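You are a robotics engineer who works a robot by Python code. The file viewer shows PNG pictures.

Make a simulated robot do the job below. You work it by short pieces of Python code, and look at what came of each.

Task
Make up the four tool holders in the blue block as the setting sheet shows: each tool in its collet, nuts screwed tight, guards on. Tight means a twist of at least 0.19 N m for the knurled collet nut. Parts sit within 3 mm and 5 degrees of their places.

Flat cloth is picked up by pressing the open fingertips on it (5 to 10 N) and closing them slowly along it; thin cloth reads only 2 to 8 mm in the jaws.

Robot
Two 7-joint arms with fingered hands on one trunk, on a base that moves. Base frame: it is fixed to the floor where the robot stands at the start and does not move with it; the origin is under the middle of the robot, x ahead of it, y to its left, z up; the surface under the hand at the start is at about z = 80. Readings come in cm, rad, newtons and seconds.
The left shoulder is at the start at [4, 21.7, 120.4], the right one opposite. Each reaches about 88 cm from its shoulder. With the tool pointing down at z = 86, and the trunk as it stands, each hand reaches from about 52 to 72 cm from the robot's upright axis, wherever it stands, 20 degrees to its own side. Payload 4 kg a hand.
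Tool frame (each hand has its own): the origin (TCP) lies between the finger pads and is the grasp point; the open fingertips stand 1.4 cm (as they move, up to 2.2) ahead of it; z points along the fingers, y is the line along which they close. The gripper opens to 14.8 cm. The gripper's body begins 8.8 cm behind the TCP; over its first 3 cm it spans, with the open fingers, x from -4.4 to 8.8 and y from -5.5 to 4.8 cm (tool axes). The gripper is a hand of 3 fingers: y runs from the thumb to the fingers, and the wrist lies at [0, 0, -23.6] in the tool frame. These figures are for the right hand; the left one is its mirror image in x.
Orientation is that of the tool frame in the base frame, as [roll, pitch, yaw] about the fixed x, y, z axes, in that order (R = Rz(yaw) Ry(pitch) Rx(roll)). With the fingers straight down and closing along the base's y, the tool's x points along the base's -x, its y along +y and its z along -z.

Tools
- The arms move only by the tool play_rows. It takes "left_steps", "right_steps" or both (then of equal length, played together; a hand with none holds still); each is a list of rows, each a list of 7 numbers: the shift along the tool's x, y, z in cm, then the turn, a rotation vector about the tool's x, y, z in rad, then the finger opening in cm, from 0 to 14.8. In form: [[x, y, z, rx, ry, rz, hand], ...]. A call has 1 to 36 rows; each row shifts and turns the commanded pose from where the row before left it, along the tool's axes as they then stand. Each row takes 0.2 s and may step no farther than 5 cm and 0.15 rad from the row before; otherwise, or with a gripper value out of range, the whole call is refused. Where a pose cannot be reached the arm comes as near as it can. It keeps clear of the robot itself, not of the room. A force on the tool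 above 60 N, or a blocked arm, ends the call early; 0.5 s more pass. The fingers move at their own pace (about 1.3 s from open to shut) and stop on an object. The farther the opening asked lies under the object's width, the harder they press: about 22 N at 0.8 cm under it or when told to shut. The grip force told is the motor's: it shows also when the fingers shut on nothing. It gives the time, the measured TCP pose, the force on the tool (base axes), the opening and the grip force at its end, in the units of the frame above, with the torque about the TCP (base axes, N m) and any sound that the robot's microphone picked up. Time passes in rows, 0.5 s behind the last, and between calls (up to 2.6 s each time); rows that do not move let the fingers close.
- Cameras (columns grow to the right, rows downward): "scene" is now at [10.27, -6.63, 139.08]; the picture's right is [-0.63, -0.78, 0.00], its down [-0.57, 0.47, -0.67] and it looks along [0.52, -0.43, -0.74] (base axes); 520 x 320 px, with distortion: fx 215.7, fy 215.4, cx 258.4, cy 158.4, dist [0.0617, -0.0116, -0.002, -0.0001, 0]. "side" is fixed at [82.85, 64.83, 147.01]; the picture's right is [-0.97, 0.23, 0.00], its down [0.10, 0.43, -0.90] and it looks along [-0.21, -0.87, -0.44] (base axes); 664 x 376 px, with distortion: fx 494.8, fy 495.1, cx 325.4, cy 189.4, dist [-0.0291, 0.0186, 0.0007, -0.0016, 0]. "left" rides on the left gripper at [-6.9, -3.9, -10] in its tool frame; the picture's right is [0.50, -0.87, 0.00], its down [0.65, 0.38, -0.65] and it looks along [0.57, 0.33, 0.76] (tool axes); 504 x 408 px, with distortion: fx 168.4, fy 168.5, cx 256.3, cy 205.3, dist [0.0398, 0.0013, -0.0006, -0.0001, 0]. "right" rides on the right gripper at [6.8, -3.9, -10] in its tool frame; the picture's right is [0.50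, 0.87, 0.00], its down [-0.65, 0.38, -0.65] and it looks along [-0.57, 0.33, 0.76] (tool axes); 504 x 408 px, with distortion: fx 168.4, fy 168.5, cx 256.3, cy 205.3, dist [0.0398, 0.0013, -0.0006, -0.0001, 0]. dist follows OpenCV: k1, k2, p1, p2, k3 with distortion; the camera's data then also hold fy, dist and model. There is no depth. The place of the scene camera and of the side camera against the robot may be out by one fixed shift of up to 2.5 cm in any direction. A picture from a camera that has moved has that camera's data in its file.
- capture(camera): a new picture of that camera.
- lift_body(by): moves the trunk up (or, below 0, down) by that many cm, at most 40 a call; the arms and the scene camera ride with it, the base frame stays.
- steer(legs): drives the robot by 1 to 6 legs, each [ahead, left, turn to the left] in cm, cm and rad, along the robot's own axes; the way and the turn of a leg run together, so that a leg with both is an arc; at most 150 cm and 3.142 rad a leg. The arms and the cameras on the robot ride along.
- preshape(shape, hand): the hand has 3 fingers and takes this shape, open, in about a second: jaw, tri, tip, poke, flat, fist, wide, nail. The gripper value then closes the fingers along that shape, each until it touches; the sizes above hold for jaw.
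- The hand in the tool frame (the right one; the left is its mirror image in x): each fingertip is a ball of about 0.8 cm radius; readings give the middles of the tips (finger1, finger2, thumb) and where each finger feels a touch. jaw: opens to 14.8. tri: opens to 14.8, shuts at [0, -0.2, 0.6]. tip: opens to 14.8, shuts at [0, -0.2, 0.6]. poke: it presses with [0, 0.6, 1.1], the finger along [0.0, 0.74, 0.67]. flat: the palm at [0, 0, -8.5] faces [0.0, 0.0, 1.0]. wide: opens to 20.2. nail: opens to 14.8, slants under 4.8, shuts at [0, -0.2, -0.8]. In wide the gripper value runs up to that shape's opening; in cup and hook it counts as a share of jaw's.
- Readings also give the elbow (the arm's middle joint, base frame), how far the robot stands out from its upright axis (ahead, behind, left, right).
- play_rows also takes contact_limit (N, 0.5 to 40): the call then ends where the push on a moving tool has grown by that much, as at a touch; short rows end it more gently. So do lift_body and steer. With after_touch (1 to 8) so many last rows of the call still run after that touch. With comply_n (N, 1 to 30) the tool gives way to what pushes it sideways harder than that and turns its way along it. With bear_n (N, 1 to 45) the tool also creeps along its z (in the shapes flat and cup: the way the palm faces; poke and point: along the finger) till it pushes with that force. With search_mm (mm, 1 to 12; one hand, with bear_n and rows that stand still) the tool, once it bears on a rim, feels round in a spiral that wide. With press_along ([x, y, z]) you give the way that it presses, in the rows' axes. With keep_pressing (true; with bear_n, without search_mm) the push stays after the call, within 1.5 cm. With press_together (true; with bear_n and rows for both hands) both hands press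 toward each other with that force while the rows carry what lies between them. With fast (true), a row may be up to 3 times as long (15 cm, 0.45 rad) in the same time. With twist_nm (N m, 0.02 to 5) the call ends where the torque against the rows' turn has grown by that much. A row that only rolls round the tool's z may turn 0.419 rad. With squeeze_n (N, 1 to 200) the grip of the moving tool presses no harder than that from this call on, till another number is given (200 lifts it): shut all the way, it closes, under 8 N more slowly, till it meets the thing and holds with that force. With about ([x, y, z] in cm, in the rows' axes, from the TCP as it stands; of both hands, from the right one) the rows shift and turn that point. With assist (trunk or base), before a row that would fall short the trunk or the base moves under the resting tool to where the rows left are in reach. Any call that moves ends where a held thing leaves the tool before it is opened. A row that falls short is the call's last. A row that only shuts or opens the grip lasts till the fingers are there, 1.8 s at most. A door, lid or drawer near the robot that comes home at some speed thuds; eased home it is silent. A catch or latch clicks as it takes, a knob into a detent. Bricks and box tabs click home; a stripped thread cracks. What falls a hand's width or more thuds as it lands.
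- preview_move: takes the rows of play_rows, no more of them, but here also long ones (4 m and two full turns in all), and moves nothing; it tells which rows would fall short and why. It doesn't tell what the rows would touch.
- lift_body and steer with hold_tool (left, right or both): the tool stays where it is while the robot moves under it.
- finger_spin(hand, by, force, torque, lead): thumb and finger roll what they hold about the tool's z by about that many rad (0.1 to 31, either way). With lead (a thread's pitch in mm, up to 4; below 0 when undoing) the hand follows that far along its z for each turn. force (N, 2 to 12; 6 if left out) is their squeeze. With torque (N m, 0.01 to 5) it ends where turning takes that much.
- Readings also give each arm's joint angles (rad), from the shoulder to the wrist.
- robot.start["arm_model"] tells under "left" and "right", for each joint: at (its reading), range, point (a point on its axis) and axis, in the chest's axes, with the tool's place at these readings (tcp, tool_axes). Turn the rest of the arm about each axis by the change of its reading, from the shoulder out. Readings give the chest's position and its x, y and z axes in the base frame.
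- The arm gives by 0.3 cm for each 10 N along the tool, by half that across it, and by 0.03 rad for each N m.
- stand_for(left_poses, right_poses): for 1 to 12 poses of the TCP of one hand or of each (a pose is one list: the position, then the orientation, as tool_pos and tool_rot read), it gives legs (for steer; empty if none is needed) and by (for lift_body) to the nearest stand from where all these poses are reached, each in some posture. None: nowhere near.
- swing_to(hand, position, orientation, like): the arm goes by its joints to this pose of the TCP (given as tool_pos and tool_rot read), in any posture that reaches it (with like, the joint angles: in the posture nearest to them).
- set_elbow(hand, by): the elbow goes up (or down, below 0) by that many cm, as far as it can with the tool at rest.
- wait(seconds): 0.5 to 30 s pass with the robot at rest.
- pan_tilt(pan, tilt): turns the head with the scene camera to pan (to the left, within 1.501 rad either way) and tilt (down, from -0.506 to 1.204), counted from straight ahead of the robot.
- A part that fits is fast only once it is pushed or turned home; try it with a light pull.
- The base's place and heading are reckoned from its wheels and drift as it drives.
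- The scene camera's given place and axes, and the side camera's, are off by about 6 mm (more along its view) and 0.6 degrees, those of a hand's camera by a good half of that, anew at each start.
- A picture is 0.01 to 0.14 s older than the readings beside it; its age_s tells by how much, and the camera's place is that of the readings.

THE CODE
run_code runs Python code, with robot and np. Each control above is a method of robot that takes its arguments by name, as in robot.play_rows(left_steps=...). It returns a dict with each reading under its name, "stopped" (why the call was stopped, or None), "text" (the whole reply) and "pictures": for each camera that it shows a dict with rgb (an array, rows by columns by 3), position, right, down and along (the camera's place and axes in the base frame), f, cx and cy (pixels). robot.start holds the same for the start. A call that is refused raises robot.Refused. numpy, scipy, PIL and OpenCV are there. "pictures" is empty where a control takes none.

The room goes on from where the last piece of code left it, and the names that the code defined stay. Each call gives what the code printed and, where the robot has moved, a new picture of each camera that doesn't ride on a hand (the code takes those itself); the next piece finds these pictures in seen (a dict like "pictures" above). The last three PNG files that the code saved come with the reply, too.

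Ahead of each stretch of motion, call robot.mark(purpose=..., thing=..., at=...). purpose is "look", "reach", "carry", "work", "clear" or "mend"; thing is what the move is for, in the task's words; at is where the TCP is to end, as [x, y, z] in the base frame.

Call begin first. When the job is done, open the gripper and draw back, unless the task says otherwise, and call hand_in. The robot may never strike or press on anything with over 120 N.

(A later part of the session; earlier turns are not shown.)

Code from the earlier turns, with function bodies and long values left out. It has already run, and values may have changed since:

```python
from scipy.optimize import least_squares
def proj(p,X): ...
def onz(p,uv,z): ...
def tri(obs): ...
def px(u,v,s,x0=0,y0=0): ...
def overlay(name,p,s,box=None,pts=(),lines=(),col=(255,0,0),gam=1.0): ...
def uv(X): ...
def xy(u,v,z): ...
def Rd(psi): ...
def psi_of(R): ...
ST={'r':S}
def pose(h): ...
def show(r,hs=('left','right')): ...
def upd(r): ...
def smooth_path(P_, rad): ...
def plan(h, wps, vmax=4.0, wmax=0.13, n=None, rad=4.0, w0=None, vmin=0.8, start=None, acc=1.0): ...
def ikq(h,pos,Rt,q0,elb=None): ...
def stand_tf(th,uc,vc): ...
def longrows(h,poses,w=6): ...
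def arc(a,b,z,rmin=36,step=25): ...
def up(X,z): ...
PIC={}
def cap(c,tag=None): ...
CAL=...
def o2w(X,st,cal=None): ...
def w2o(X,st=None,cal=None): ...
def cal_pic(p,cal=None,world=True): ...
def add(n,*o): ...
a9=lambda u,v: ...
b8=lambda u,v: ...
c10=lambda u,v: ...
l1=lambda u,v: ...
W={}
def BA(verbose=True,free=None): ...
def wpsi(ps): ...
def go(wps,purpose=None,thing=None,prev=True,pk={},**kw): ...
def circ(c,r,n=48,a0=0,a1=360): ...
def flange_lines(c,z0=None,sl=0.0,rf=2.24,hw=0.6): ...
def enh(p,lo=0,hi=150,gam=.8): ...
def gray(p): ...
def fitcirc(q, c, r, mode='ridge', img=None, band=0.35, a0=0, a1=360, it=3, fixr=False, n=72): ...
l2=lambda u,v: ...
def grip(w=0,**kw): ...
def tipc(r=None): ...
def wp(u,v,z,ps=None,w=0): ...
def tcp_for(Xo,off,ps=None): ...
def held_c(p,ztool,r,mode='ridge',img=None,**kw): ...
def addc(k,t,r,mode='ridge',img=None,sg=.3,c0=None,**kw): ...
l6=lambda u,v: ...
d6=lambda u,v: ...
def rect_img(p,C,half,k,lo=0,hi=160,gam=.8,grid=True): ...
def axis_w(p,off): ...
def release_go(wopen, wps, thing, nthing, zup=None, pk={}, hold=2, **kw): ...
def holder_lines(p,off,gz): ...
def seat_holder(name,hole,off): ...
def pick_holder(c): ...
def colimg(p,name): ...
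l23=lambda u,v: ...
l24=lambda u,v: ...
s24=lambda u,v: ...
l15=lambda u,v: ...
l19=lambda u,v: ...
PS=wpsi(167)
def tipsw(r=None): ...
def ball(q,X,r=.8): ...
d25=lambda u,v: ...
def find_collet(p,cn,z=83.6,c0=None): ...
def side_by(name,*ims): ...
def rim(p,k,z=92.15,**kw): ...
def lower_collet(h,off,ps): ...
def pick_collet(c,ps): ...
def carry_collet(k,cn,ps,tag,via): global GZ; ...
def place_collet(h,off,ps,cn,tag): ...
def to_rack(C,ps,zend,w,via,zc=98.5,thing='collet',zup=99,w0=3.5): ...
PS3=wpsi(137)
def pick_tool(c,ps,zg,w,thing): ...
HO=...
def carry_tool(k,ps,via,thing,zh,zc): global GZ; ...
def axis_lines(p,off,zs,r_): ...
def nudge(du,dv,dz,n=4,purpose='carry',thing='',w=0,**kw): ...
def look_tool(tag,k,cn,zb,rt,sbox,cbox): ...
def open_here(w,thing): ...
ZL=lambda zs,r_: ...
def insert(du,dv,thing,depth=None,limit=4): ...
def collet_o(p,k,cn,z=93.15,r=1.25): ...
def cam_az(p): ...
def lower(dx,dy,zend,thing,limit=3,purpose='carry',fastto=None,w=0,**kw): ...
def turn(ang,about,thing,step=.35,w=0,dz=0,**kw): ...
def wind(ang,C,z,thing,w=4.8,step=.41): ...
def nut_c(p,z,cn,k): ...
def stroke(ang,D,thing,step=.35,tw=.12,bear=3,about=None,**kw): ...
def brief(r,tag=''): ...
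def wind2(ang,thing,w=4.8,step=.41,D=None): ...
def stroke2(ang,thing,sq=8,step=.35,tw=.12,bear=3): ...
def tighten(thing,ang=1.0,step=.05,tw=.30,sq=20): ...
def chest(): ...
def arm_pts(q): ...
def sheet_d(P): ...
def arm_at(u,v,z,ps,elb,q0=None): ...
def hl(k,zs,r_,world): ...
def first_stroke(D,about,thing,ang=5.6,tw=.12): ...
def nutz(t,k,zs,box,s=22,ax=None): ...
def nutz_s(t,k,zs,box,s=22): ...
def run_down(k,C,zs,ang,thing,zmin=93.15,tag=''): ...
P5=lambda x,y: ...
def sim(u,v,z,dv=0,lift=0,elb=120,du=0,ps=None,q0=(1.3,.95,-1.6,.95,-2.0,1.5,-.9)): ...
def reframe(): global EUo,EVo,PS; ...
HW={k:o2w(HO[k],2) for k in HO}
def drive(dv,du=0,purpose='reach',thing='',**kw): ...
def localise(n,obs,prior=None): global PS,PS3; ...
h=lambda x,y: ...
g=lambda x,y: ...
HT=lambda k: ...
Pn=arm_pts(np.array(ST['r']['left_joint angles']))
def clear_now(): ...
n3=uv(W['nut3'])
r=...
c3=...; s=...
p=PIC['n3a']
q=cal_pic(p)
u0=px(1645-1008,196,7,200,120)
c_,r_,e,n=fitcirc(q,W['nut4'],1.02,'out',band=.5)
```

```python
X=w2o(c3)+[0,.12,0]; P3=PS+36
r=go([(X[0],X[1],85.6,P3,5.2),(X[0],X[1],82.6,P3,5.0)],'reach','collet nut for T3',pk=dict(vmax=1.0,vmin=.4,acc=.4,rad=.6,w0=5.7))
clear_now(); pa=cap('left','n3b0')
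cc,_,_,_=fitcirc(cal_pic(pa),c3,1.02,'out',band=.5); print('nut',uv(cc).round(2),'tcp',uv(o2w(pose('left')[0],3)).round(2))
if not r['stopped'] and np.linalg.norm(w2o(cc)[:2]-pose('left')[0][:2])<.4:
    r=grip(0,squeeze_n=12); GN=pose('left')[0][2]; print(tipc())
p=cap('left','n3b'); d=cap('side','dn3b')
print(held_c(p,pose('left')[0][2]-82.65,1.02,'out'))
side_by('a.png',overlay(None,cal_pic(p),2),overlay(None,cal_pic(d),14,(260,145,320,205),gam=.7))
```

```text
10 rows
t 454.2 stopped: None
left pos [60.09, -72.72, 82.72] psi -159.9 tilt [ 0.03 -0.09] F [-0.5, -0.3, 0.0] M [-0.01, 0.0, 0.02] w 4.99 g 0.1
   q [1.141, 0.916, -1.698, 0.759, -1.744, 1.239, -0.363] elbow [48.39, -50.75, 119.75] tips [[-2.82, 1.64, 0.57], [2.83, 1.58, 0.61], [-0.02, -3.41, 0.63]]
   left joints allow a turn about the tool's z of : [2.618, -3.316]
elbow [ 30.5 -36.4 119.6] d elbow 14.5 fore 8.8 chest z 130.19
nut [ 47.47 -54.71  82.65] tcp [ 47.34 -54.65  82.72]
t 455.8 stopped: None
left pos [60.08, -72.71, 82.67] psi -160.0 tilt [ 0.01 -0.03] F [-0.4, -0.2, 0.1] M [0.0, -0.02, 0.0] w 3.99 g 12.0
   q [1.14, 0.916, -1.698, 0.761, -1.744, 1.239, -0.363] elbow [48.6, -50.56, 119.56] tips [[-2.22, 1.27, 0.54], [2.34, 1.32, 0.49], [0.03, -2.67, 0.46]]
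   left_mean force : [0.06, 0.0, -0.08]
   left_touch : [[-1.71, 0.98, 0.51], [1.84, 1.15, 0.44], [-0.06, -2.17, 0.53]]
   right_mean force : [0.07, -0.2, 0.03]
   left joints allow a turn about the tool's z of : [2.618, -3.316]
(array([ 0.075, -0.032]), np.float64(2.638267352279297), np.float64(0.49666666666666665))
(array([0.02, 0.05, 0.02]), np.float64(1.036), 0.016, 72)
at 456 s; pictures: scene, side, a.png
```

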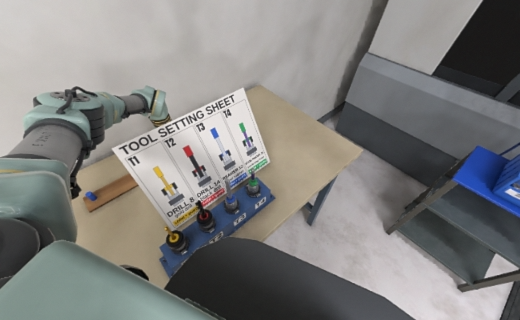

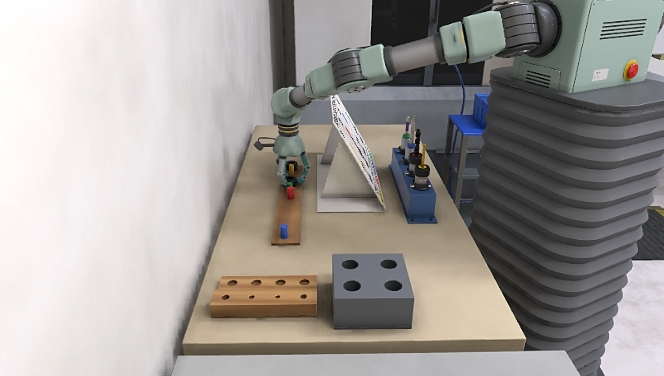

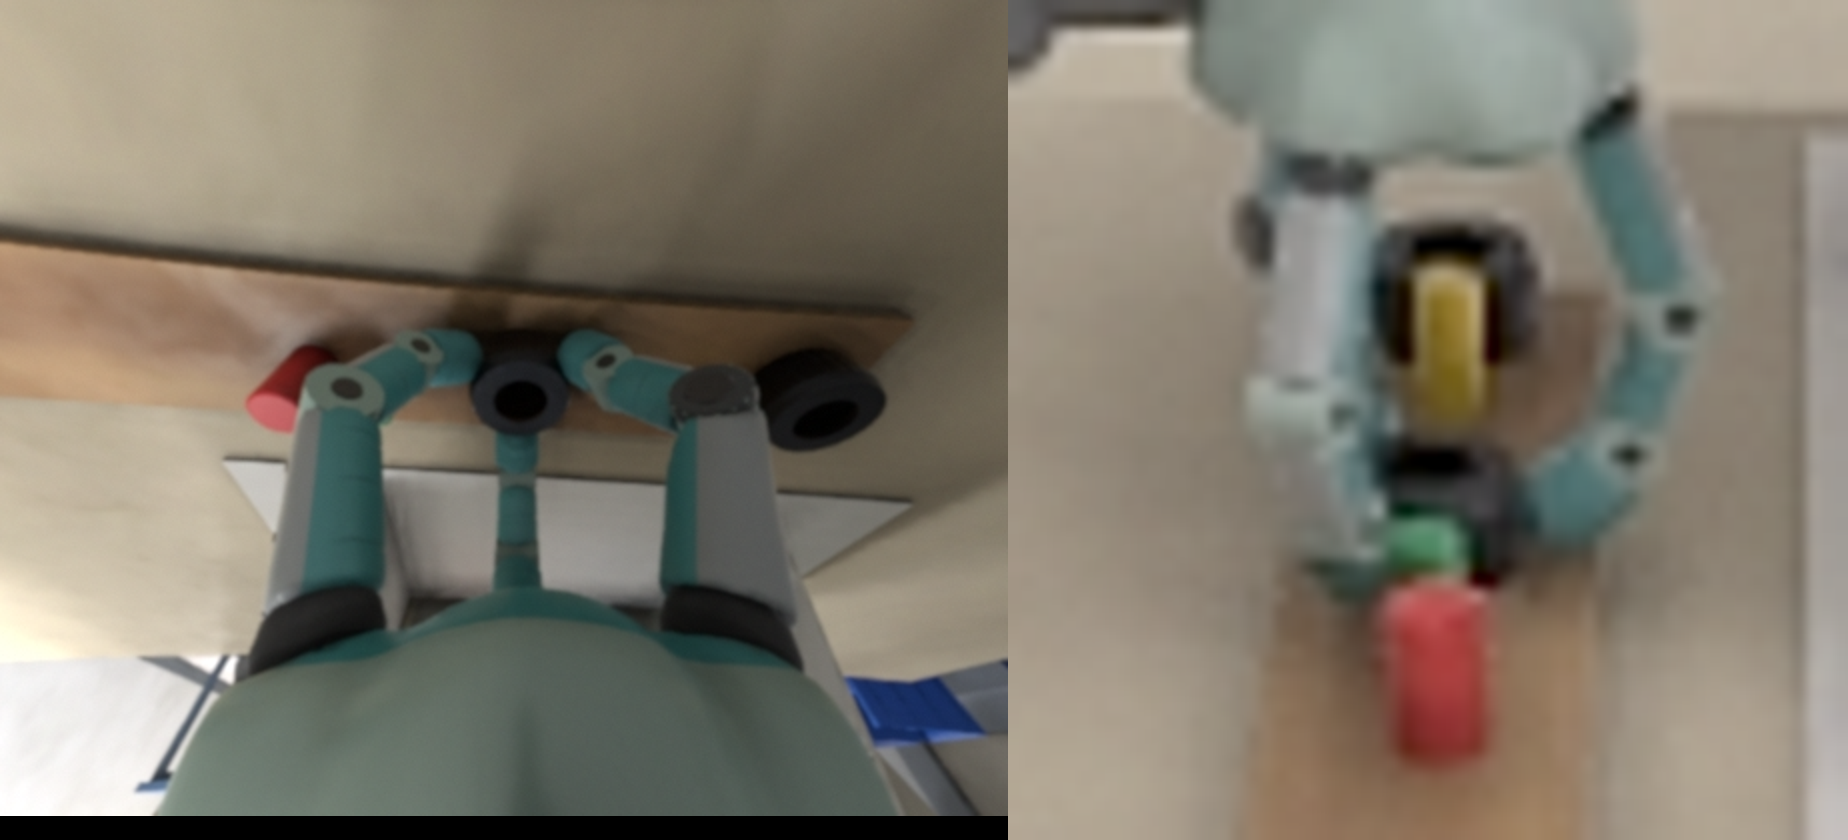

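```python
p0,_=pose('left'); PW=PS+131
T=tcp_for(HO['T3'],(0.04,0.02),PW)
wps=[(p0[0],p0[1],88.5,P3,0),(p0[0],p0[1],112.5,P3+35,0),wp(27,-55.8,112.5,P3+65,0),(T[0],T[1],109.5,PW-5,0),(T[0],T[1],105.7,PW,0)]
r=go(wps,'carry','collet nut for T3',pk=dict(vmax=3.6,rad=4.0,vmin=.5,acc=.8))
def hover_nut(tag,k,cn,sbox,cbox):
    clear_now(); p=cap('left',tag); d=cap('side','d'+tag); s=cap('scene','s'+tag); az=cam_az(p)
    o1=held_c(p,GN-82.65,1.86,'out',a0=az+100,a1=az+260); o2=held_c(p,GN-80.45,1.95,'out',a0=az-35,a1=az+35,fixr=True); print(tipc(),o1,o2)
    c=collet_o(p,k,cn); N=p['tp']+p['tR']@np.array([*((o1[0]+o2[0])/2)[:2],1.5]); print('nut at',N.round(2),'shift by picture',(c-N)[:2].round(2),'by HO',(HO[k]-N)[:2].round(2))
    side_by('a.png',overlay(None,cal_pic(p),7,(195,100,325,260),gam=.6))
    side_by('b.png',overlay(None,cal_pic(d),12,sbox,gam=.7),overlay(None,cal_pic(s),12,cbox,gam=.7))
if r: hover_nut('n3c','T3','blue',(385,90,440,175),(195,150,265,235))
```

```text
24 rows
t 461.8 stopped: None
left pos [24.89, -64.06, 105.7] psi -64.9 tilt [0.16 0.14] F [0.4, 0.0, -1.5] M [0.01, 0.03, -0.01] w 3.89 g 11.4
   q [1.564, 0.97, -1.578, 2.375, -2.199, 1.906, 2.613] elbow [49.8, -51.19, 129.56] tips [[-2.16, 1.35, 0.67], [2.26, 1.49, 0.53], [-0.06, -2.73, 0.5]]
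   left_touch : [[-1.7, 1.12, 0.64], [1.81, 1.13, 0.54], [-0.08, -2.08, 0.58]]
   left joints allow a turn about the tool's z of : [5.934, -0.873]
elbow [ 31.9 -36.6 129.6] d elbow 23.9 fore 23.9 chest z 129.73
(array([ 0.097, -0.069]), np.float64(2.6659644085278633), np.float64(0.5666666666666668)) (array([0.09, 0.27, 0.02]), np.float64(1.871), 0.014, 72) (array([0.01, 0.23, 2.22]), np.float64(1.95), 0.018, 72)
collet T3 [ 24.43 -64.09  93.15] HO [ 24.985 -64.07   93.15 ] 1.229 0.022 63
nut at [ 24.69 -64.21 104.2 ] shift by picture [-0.26  0.12] by HO [0.3  0.14]
at 462 s; pictures: scene, side, a.png, b.png
```

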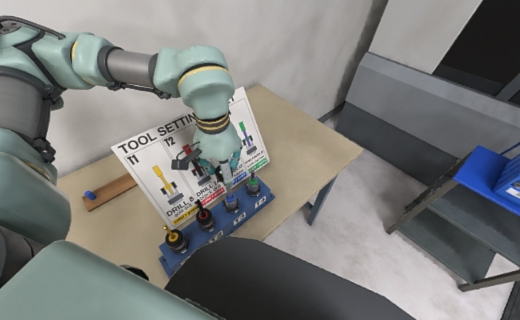

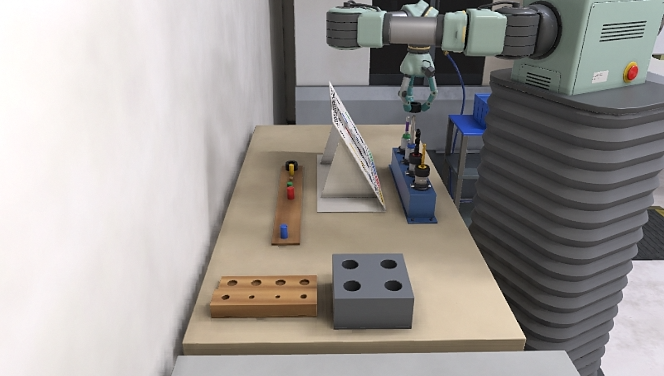

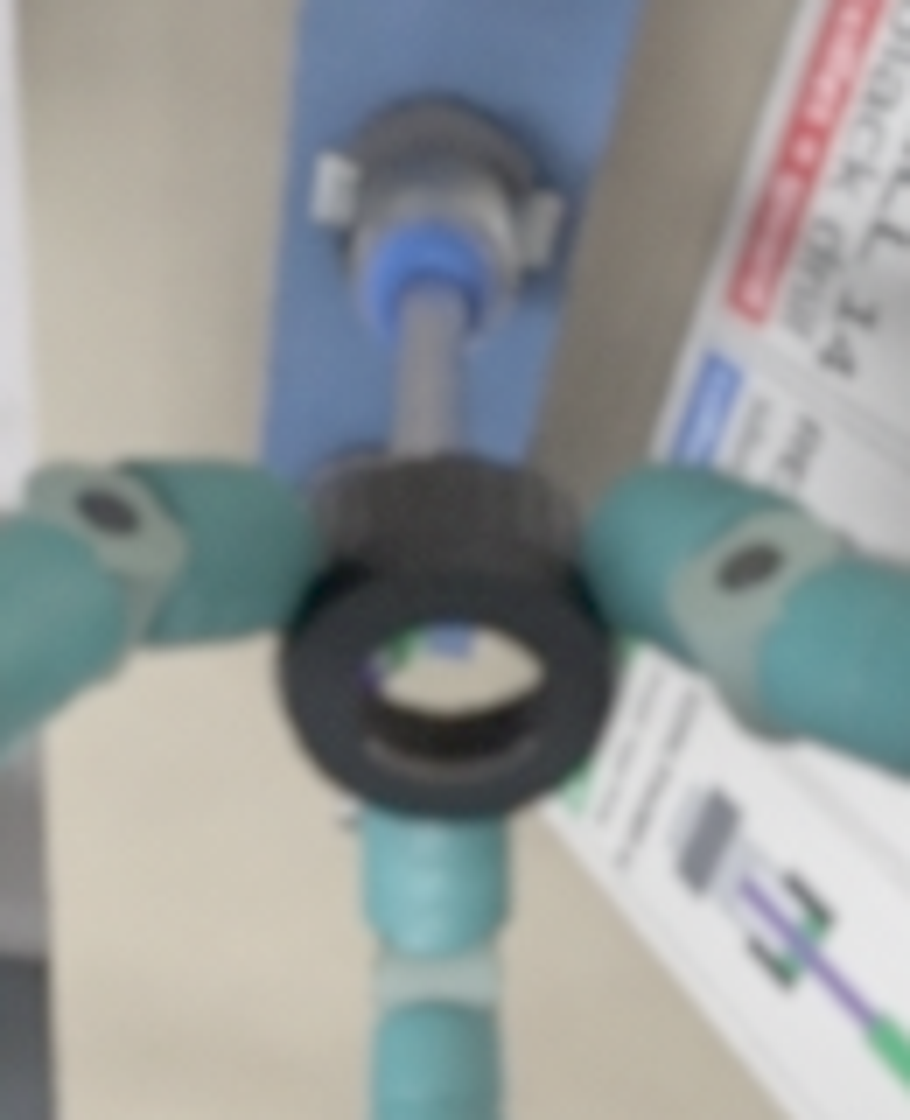

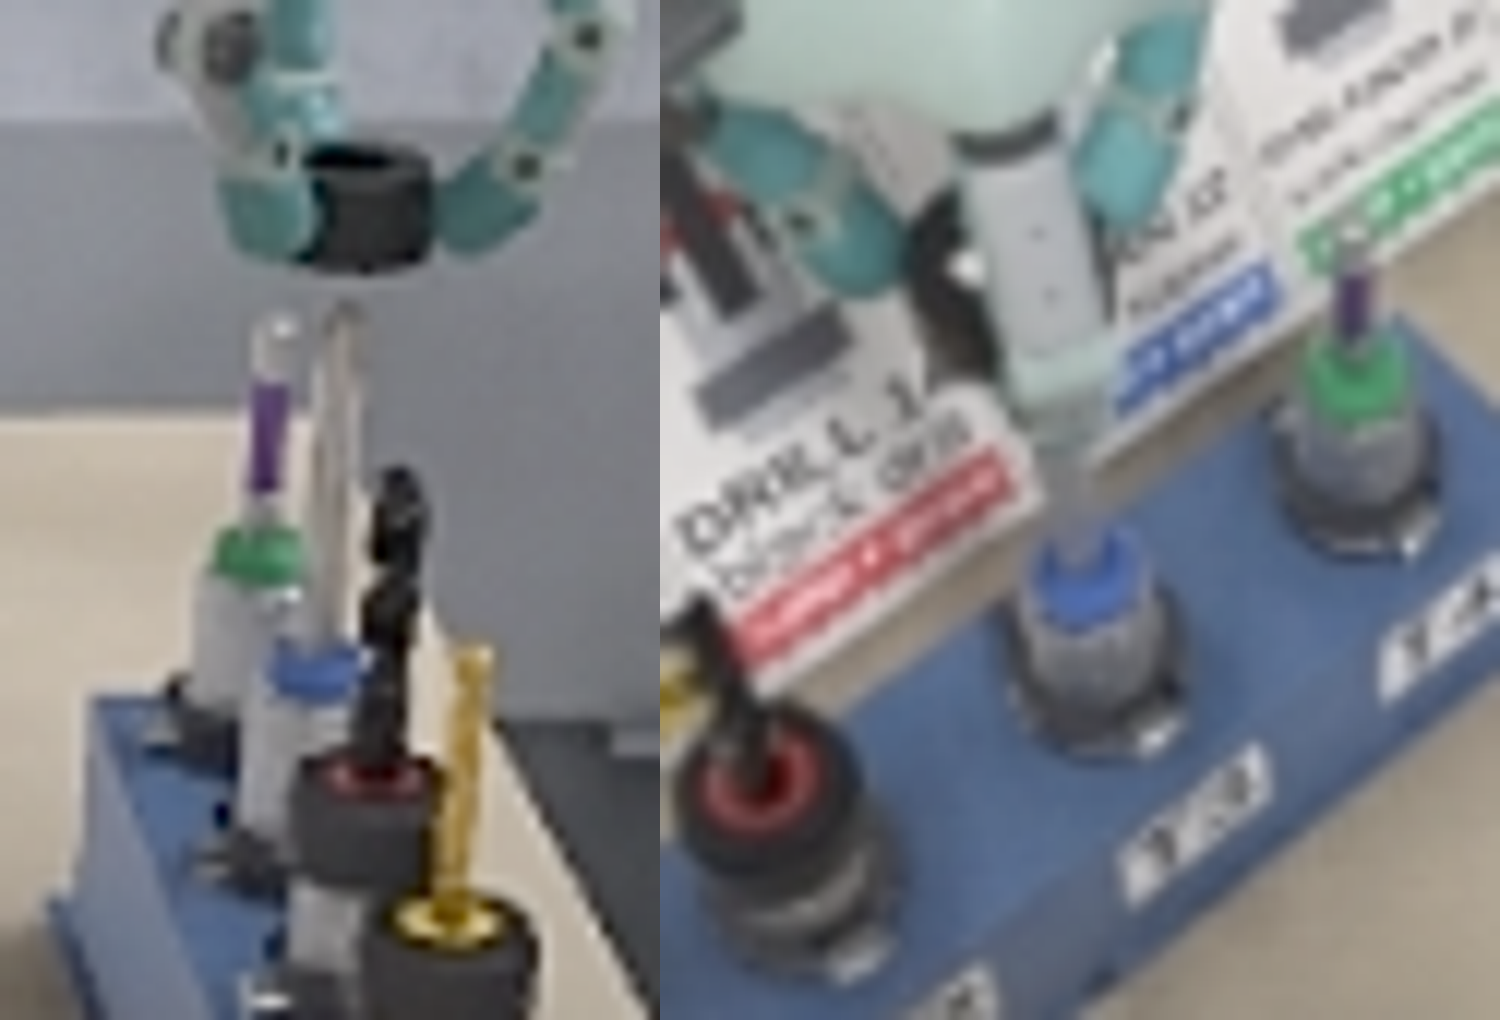

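```python
r=lower(-.19,.04,93.45,'collet nut for T3',fastto=94.6)
print('nut bottom at',pose('left')[0][2]-(GN-80.43),tipc()); clear_now()
p=cap('left','n3d'); d=cap('side','dn3d'); s=cap('scene','sn3d')
side_by('a.png',overlay(None,cal_pic(p),7,(195,110,325,300),gam=.6),overlay(None,cal_pic(PIC['n1d']),7,(195,110,325,300),gam=.6))
side_by('b.png',overlay(None,cal_pic(d),16,(385,105,440,170),gam=.7),overlay(None,cal_pic(s),16,(200,165,260,230),gam=.7))
```

```text
30 rows
t 468.1 stopped: stopped in row 29 (left hand): the force on the tool changed by as much as was asked; the commanded pose now lies on the row's line, as far along as the tool got
left pos [24.7, -64.07, 93.92] psi -64.5 tilt [-0.24 -0.11] F [-0.1, -1.3, -0.6] M [-0.02, 0.02, -0.02] w 3.93 g 12.3
   q [1.274, 0.948, -1.672, 2.293, -2.457, 1.714, 2.686] elbow [49.0, -50.96, 122.35] tips [[-2.09, 1.39, 0.59], [2.3, 1.45, 0.5], [-0.06, -2.73, 0.5]]
   left_touch : [[-1.74, 1.04, 0.51], [1.88, 1.18, 0.52], [-0.02, -2.12, 0.53]]
   left joints allow a turn about the tool's z of : [6.109, -0.698]
   stopped in row 29 (left hand) : the force on the tool changed by as much as was asked; the commanded pose now lies on the row's line, as far along as the tool got
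nut bottom at 91.68 (array([ 0.125, -0.079]), np.float64(2.6579785209641367), np.float64(0.5299999999999999))
elbow [ 31.2 -36.4 122.5] d elbow 17.1 fore 16.7 chest z 129.73
at 468 s; pictures: scene, side, a.png, b.png
```

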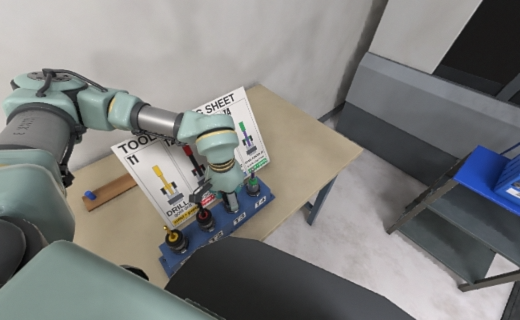

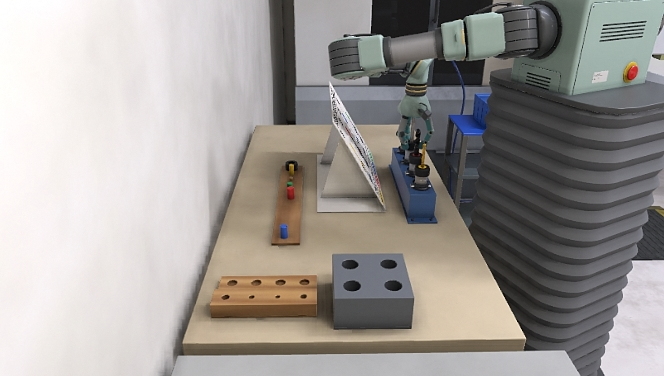

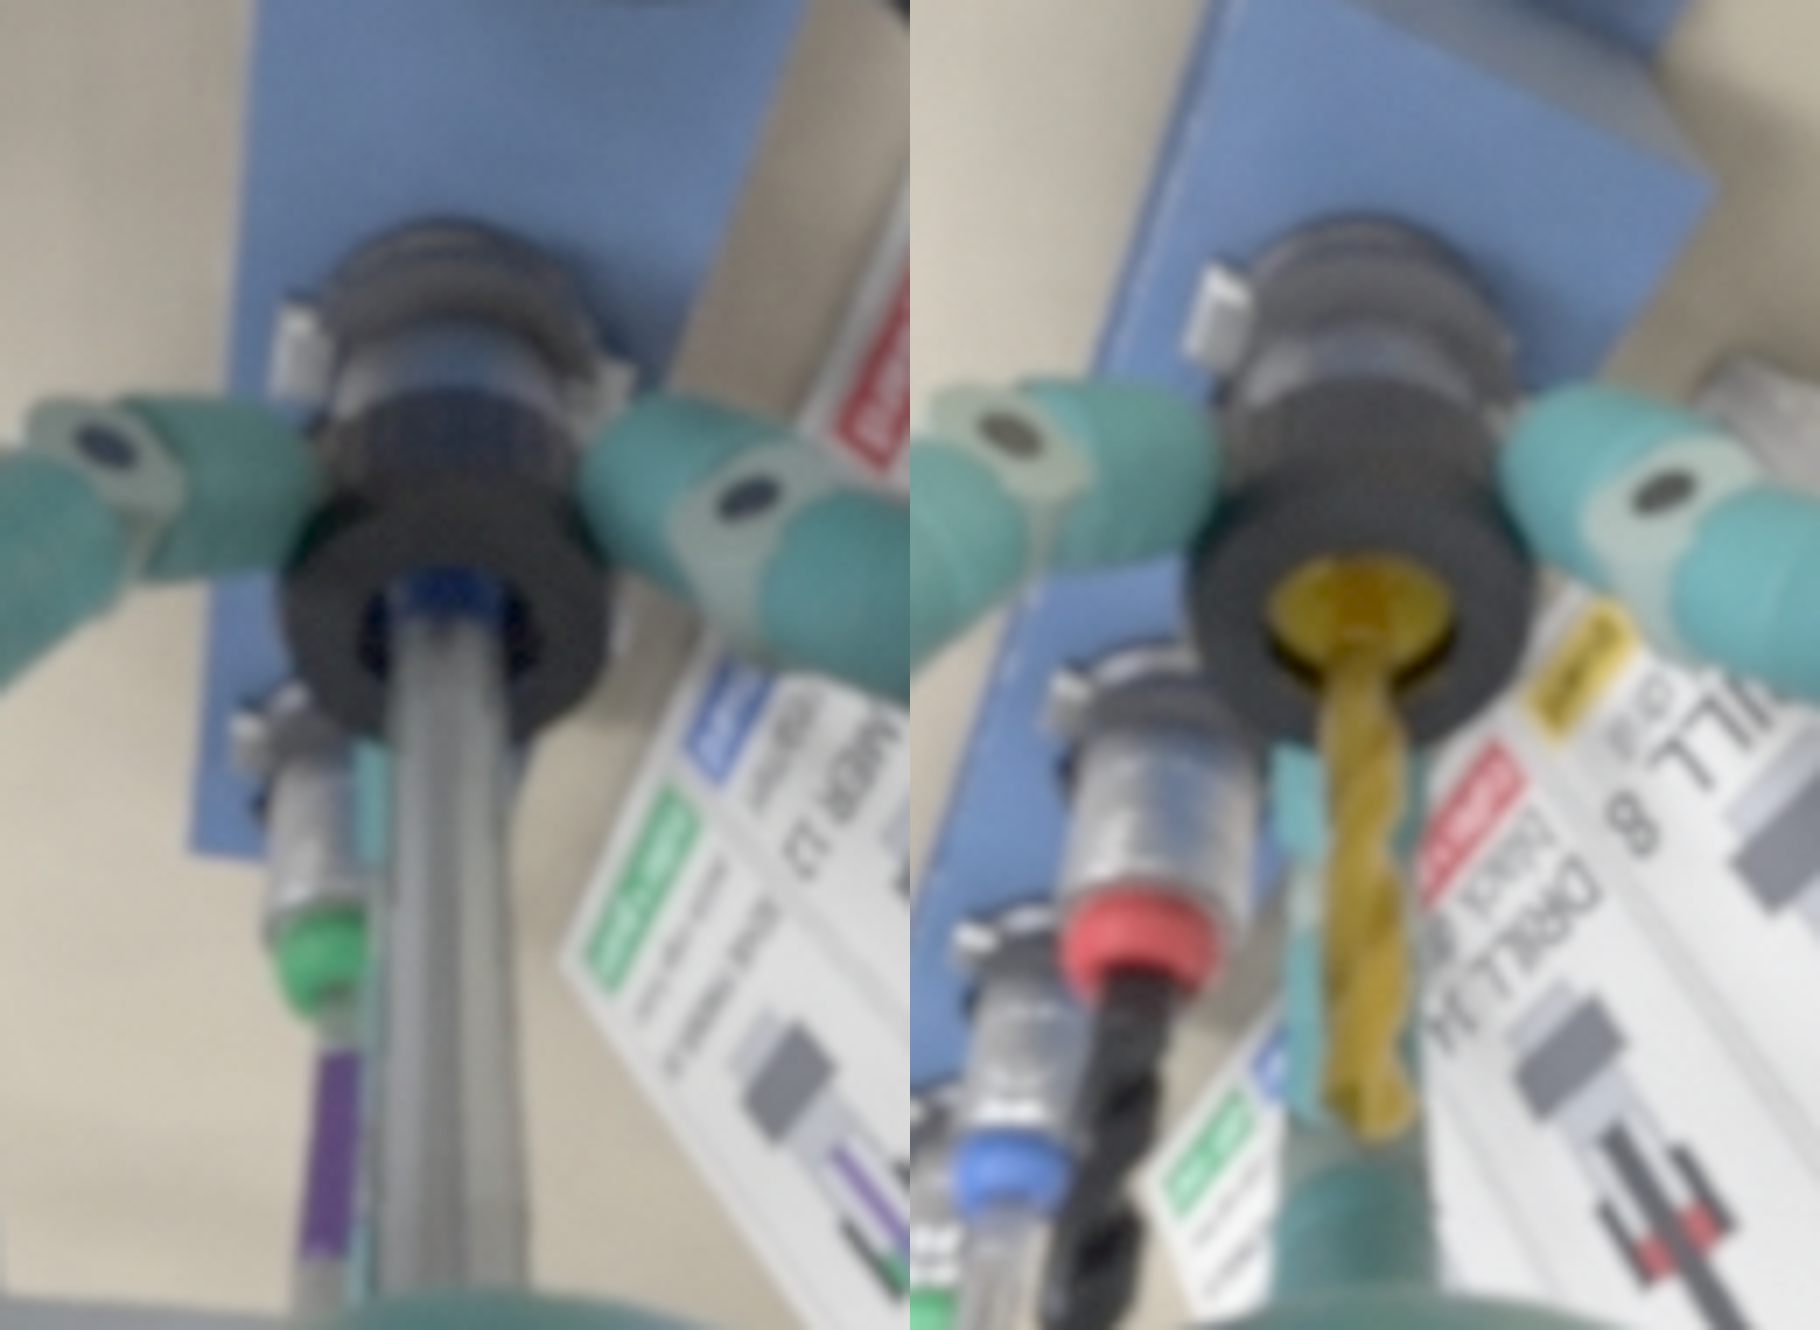

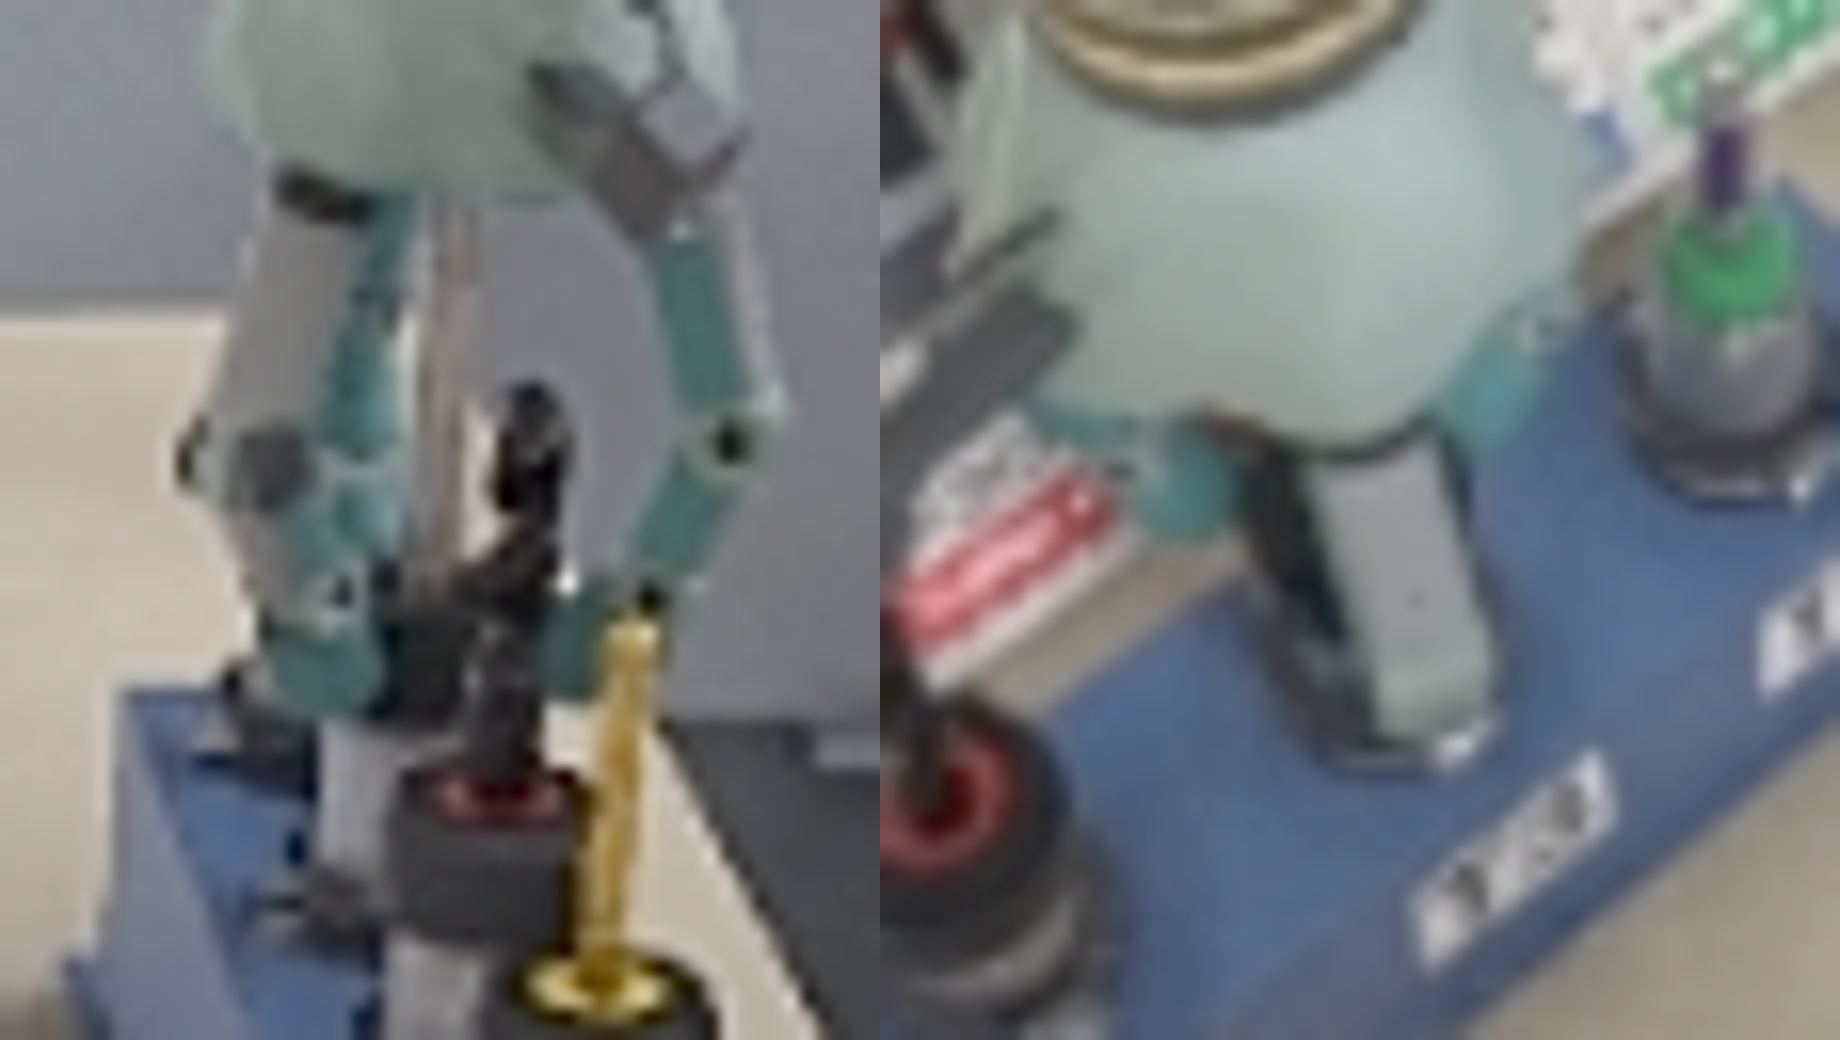

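```python
r=first_stroke((0,-.03),(.08,.05),'collet nut for T3',ang=5.7); clear_now()
p=cap('left','n3e'); d=cap('side','dn3e'); s=cap('scene','sn3e')
b3=(399,129,425,163)
side_by('a.png',overlay(None,cal_pic(p),7,(195,110,325,300),gam=.6),overlay(None,cal_pic(d),16,(385,105,440,170),gam=.7))
def nutz(t,k,zs,box,s=22):
    L=[circ([*HW[k][:2],z],1.97,a0=0,a1=180) for z in zs]
    return overlay(None,cal_pic(PIC[t]),s,box,gam=.6,lines=L)
side_by('b.png',nutz('dn3d','T3',[91.5],b3),nutz('dn3e','T3',[91.5],b3))
```

```text
first t 472.6 [ 24.79 -64.25  93.67] psi -31 F [-0.5, -1.1, 2.8] M [0.02, 0.03, 0.05] w 3.98 g 11.9 q7 -2.464 elb 137.28 | None {}
[[-2.09, 1.39, 0.59], [2.3, 1.45, 0.5], [-0.06, -2.73, 0.5]]
elbow [ 27.8 -45.3 137.3] d elbow 32.1 fore 25.2 chest z 129.58
at 473 s; pictures: scene, side, a.png, b.png
```

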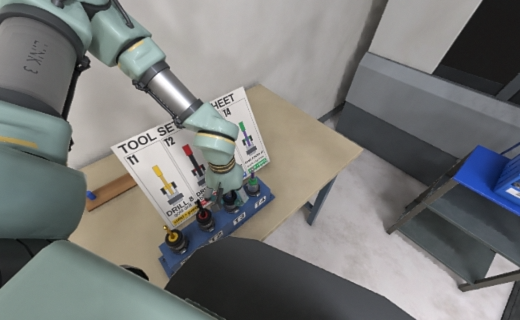

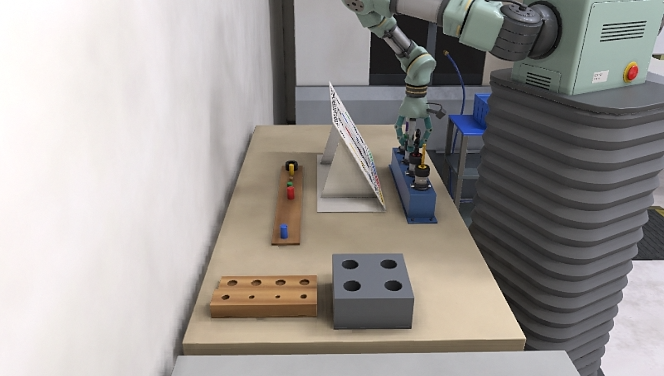

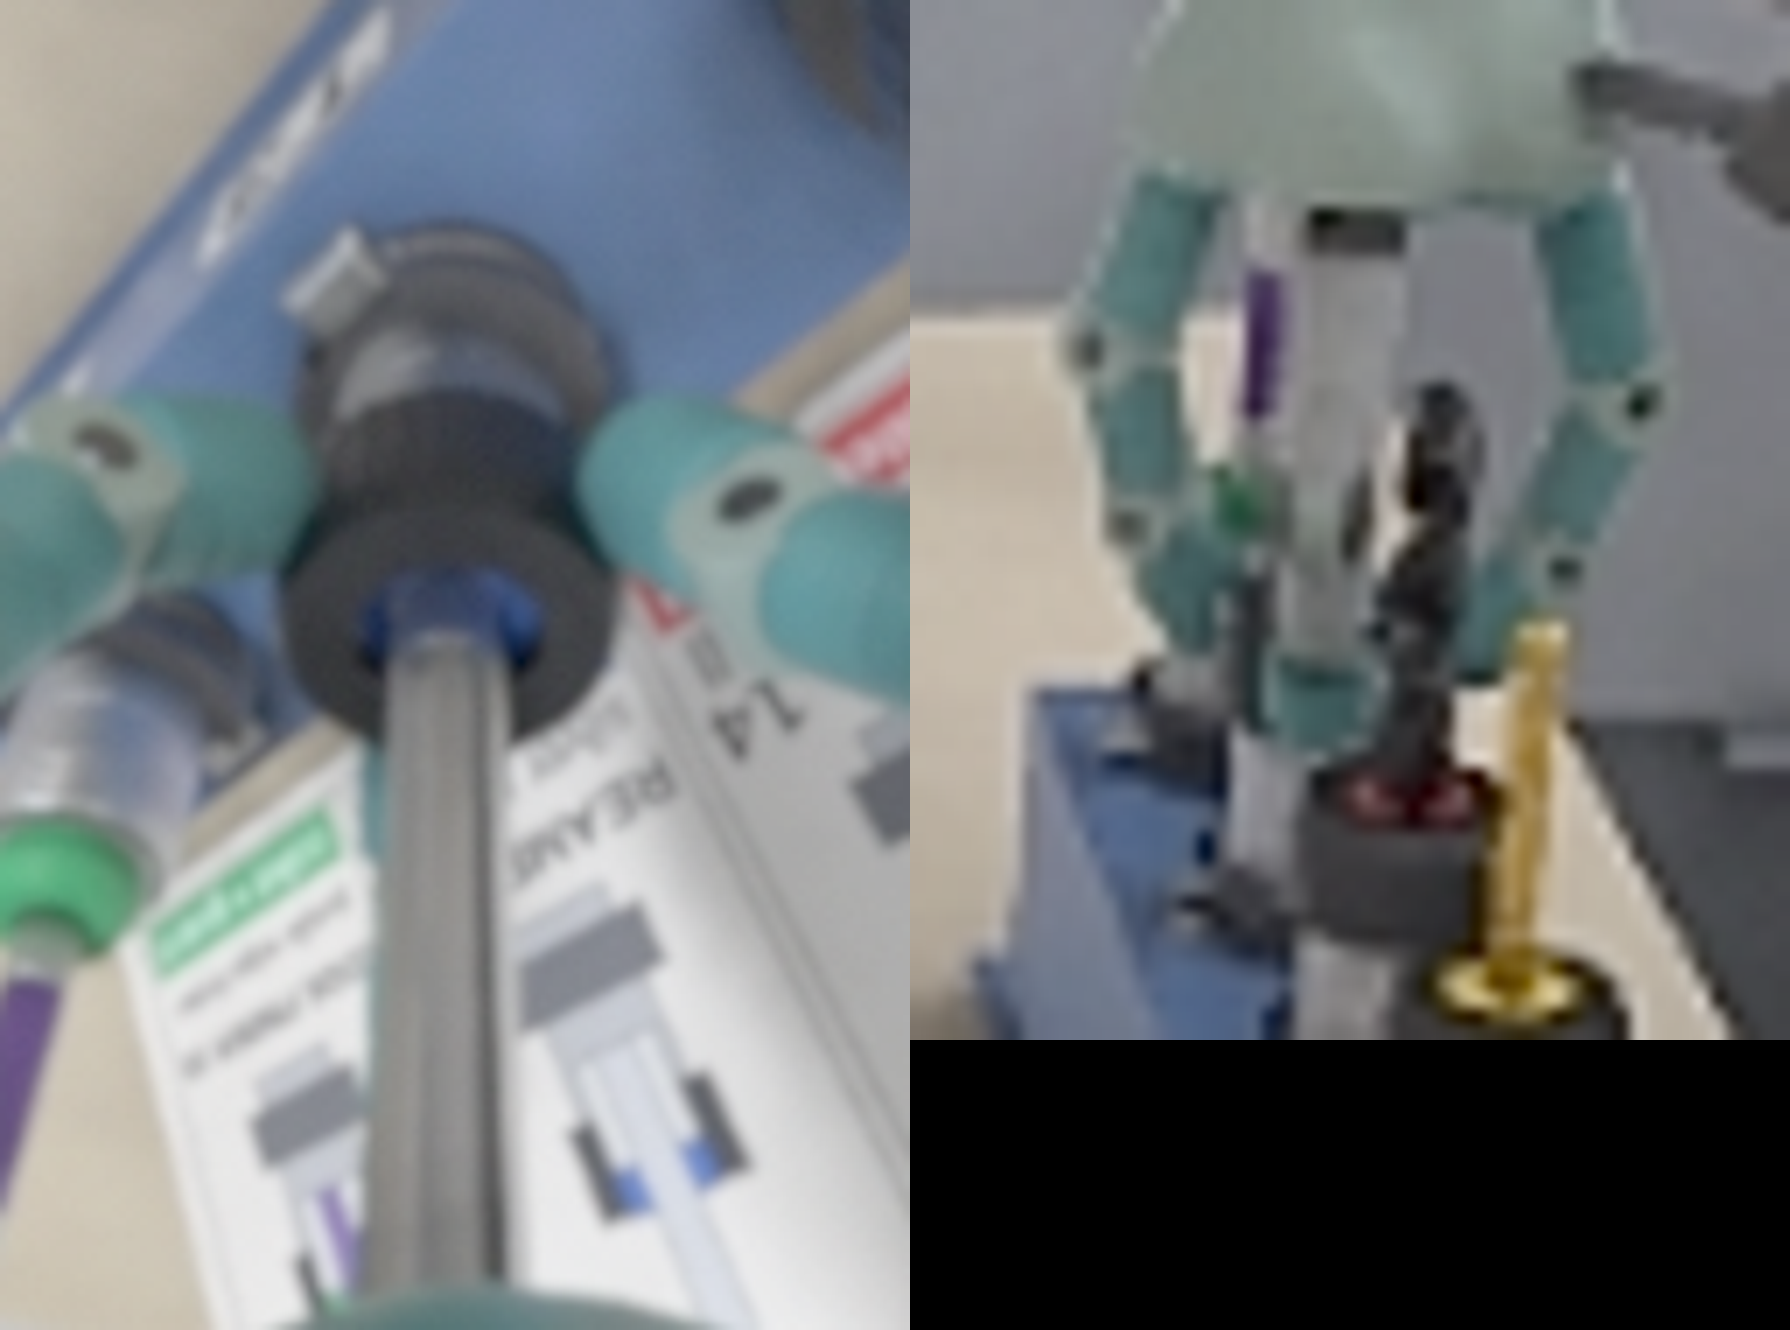

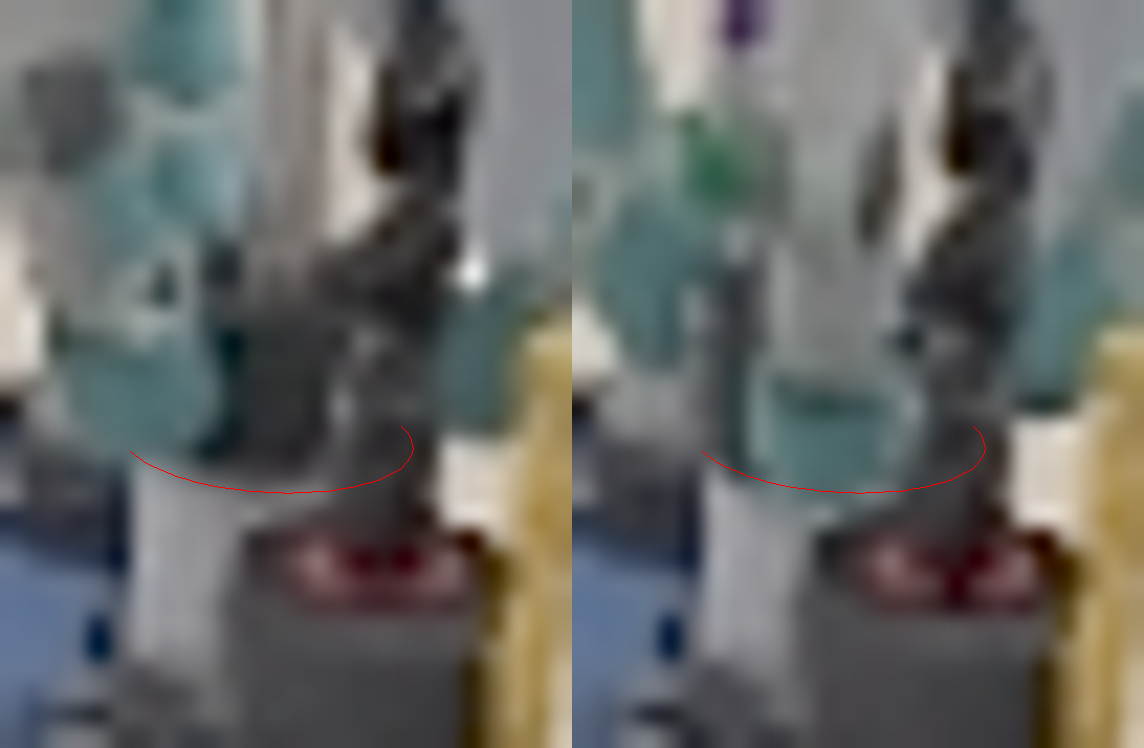

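```python
def run_down(k,C,zs,ang,thing,zmin=93.15,tag='',bear=3,zmax=95):
    for i,z in enumerate(zs):
        p0,_=pose('left'); F=np.array(ST['r']['left_ft_force'])
        free=p0+np.array([-.04*F[0]+.02,-.05*F[1]+.05,-.03*F[2]-.1]); D=np.array([C[0],C[1],z])-free
        D=np.clip(D,-.45,.45); r=wind2(ang,thing,D=D if np.linalg.norm(D)>.06 else None)
        p1,_=pose('left'); P=arm_pts(np.array(r['left_joint angles']))
        if r['stopped'] or np.linalg.norm(p1[:2]-C)>.4 or not zmin<p1[2]<zmax or sheet_d(P[3])[0]<11.5: print('CHECK'); clear_now(); return r
        r=stroke2(ang,thing,bear=bear); cap('side','d%s%s%d'%(k,tag,i)); cap('left','l%s%s%d'%(k,tag,i))
        if r['stopped']: return r
    return r
r=run_down('T3',np.array([24.75,-64.18]),[93.7,93.62],5.7,'collet nut for T3',zmin=93.3,bear=2,zmax=93.95)
ts=[i for i in range(4) if 'dT3%d'%i in PIC]
side_by('a.png',*[nutz('dT3%d'%i,'T3',[91.1],b3,s=16) for i in ts])
side_by('c.png',*[overlay(None,cal_pic(PIC['lT3%d'%i]),7,(215,130,305,300),gam=.6) for i in ts])
```

```text
wind t 477.1 [ 24.76 -64.2   93.69] psi -64 F [0.1, -0.2, -0.1] M [0.02, -0.01, 0.0] w 4.82 g 0.1 q7 2.484 elb 117.22 | None {}
grip t 478.3 [ 24.57 -64.    93.65] psi -64 F [0.8, 0.9, 0.0] M [-0.02, -0.01, 0.0] w 3.71 g 5.7 q7 2.482 elb 117.22 | None {}
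turn t 482.6 [ 24.62 -64.15  93.48] psi -31 F [-0.8, 1.8, 0.5] M [0.03, -0.01, 0.1] w 3.78 g 5.8 q7 -2.588 elb 134.35 | None {}
wind t 487.0 [ 24.8  -64.14  93.63] psi -64 F [0.3, -0.4, -0.2] M [-0.01, -0.02, -0.05] w 4.78 g 0.0 q7 2.395 elb 115.07 | None {}
grip t 488.1 [ 24.81 -64.15  93.61] psi -64 F [0.9, 1.3, -0.4] M [-0.01, -0.02, -0.03] w 3.82 g 5.9 q7 2.391 elb 115.07 | None {}
turn t 492.3 [ 24.67 -64.16  93.36] psi -31 F [-0.6, -2.1, -0.1] M [0.01, -0.02, 0.04] w 3.82 g 8.3 q7 -2.651 elb 132.45 | None {}
at 492 s; pictures: scene, side, a.png, c.png
```

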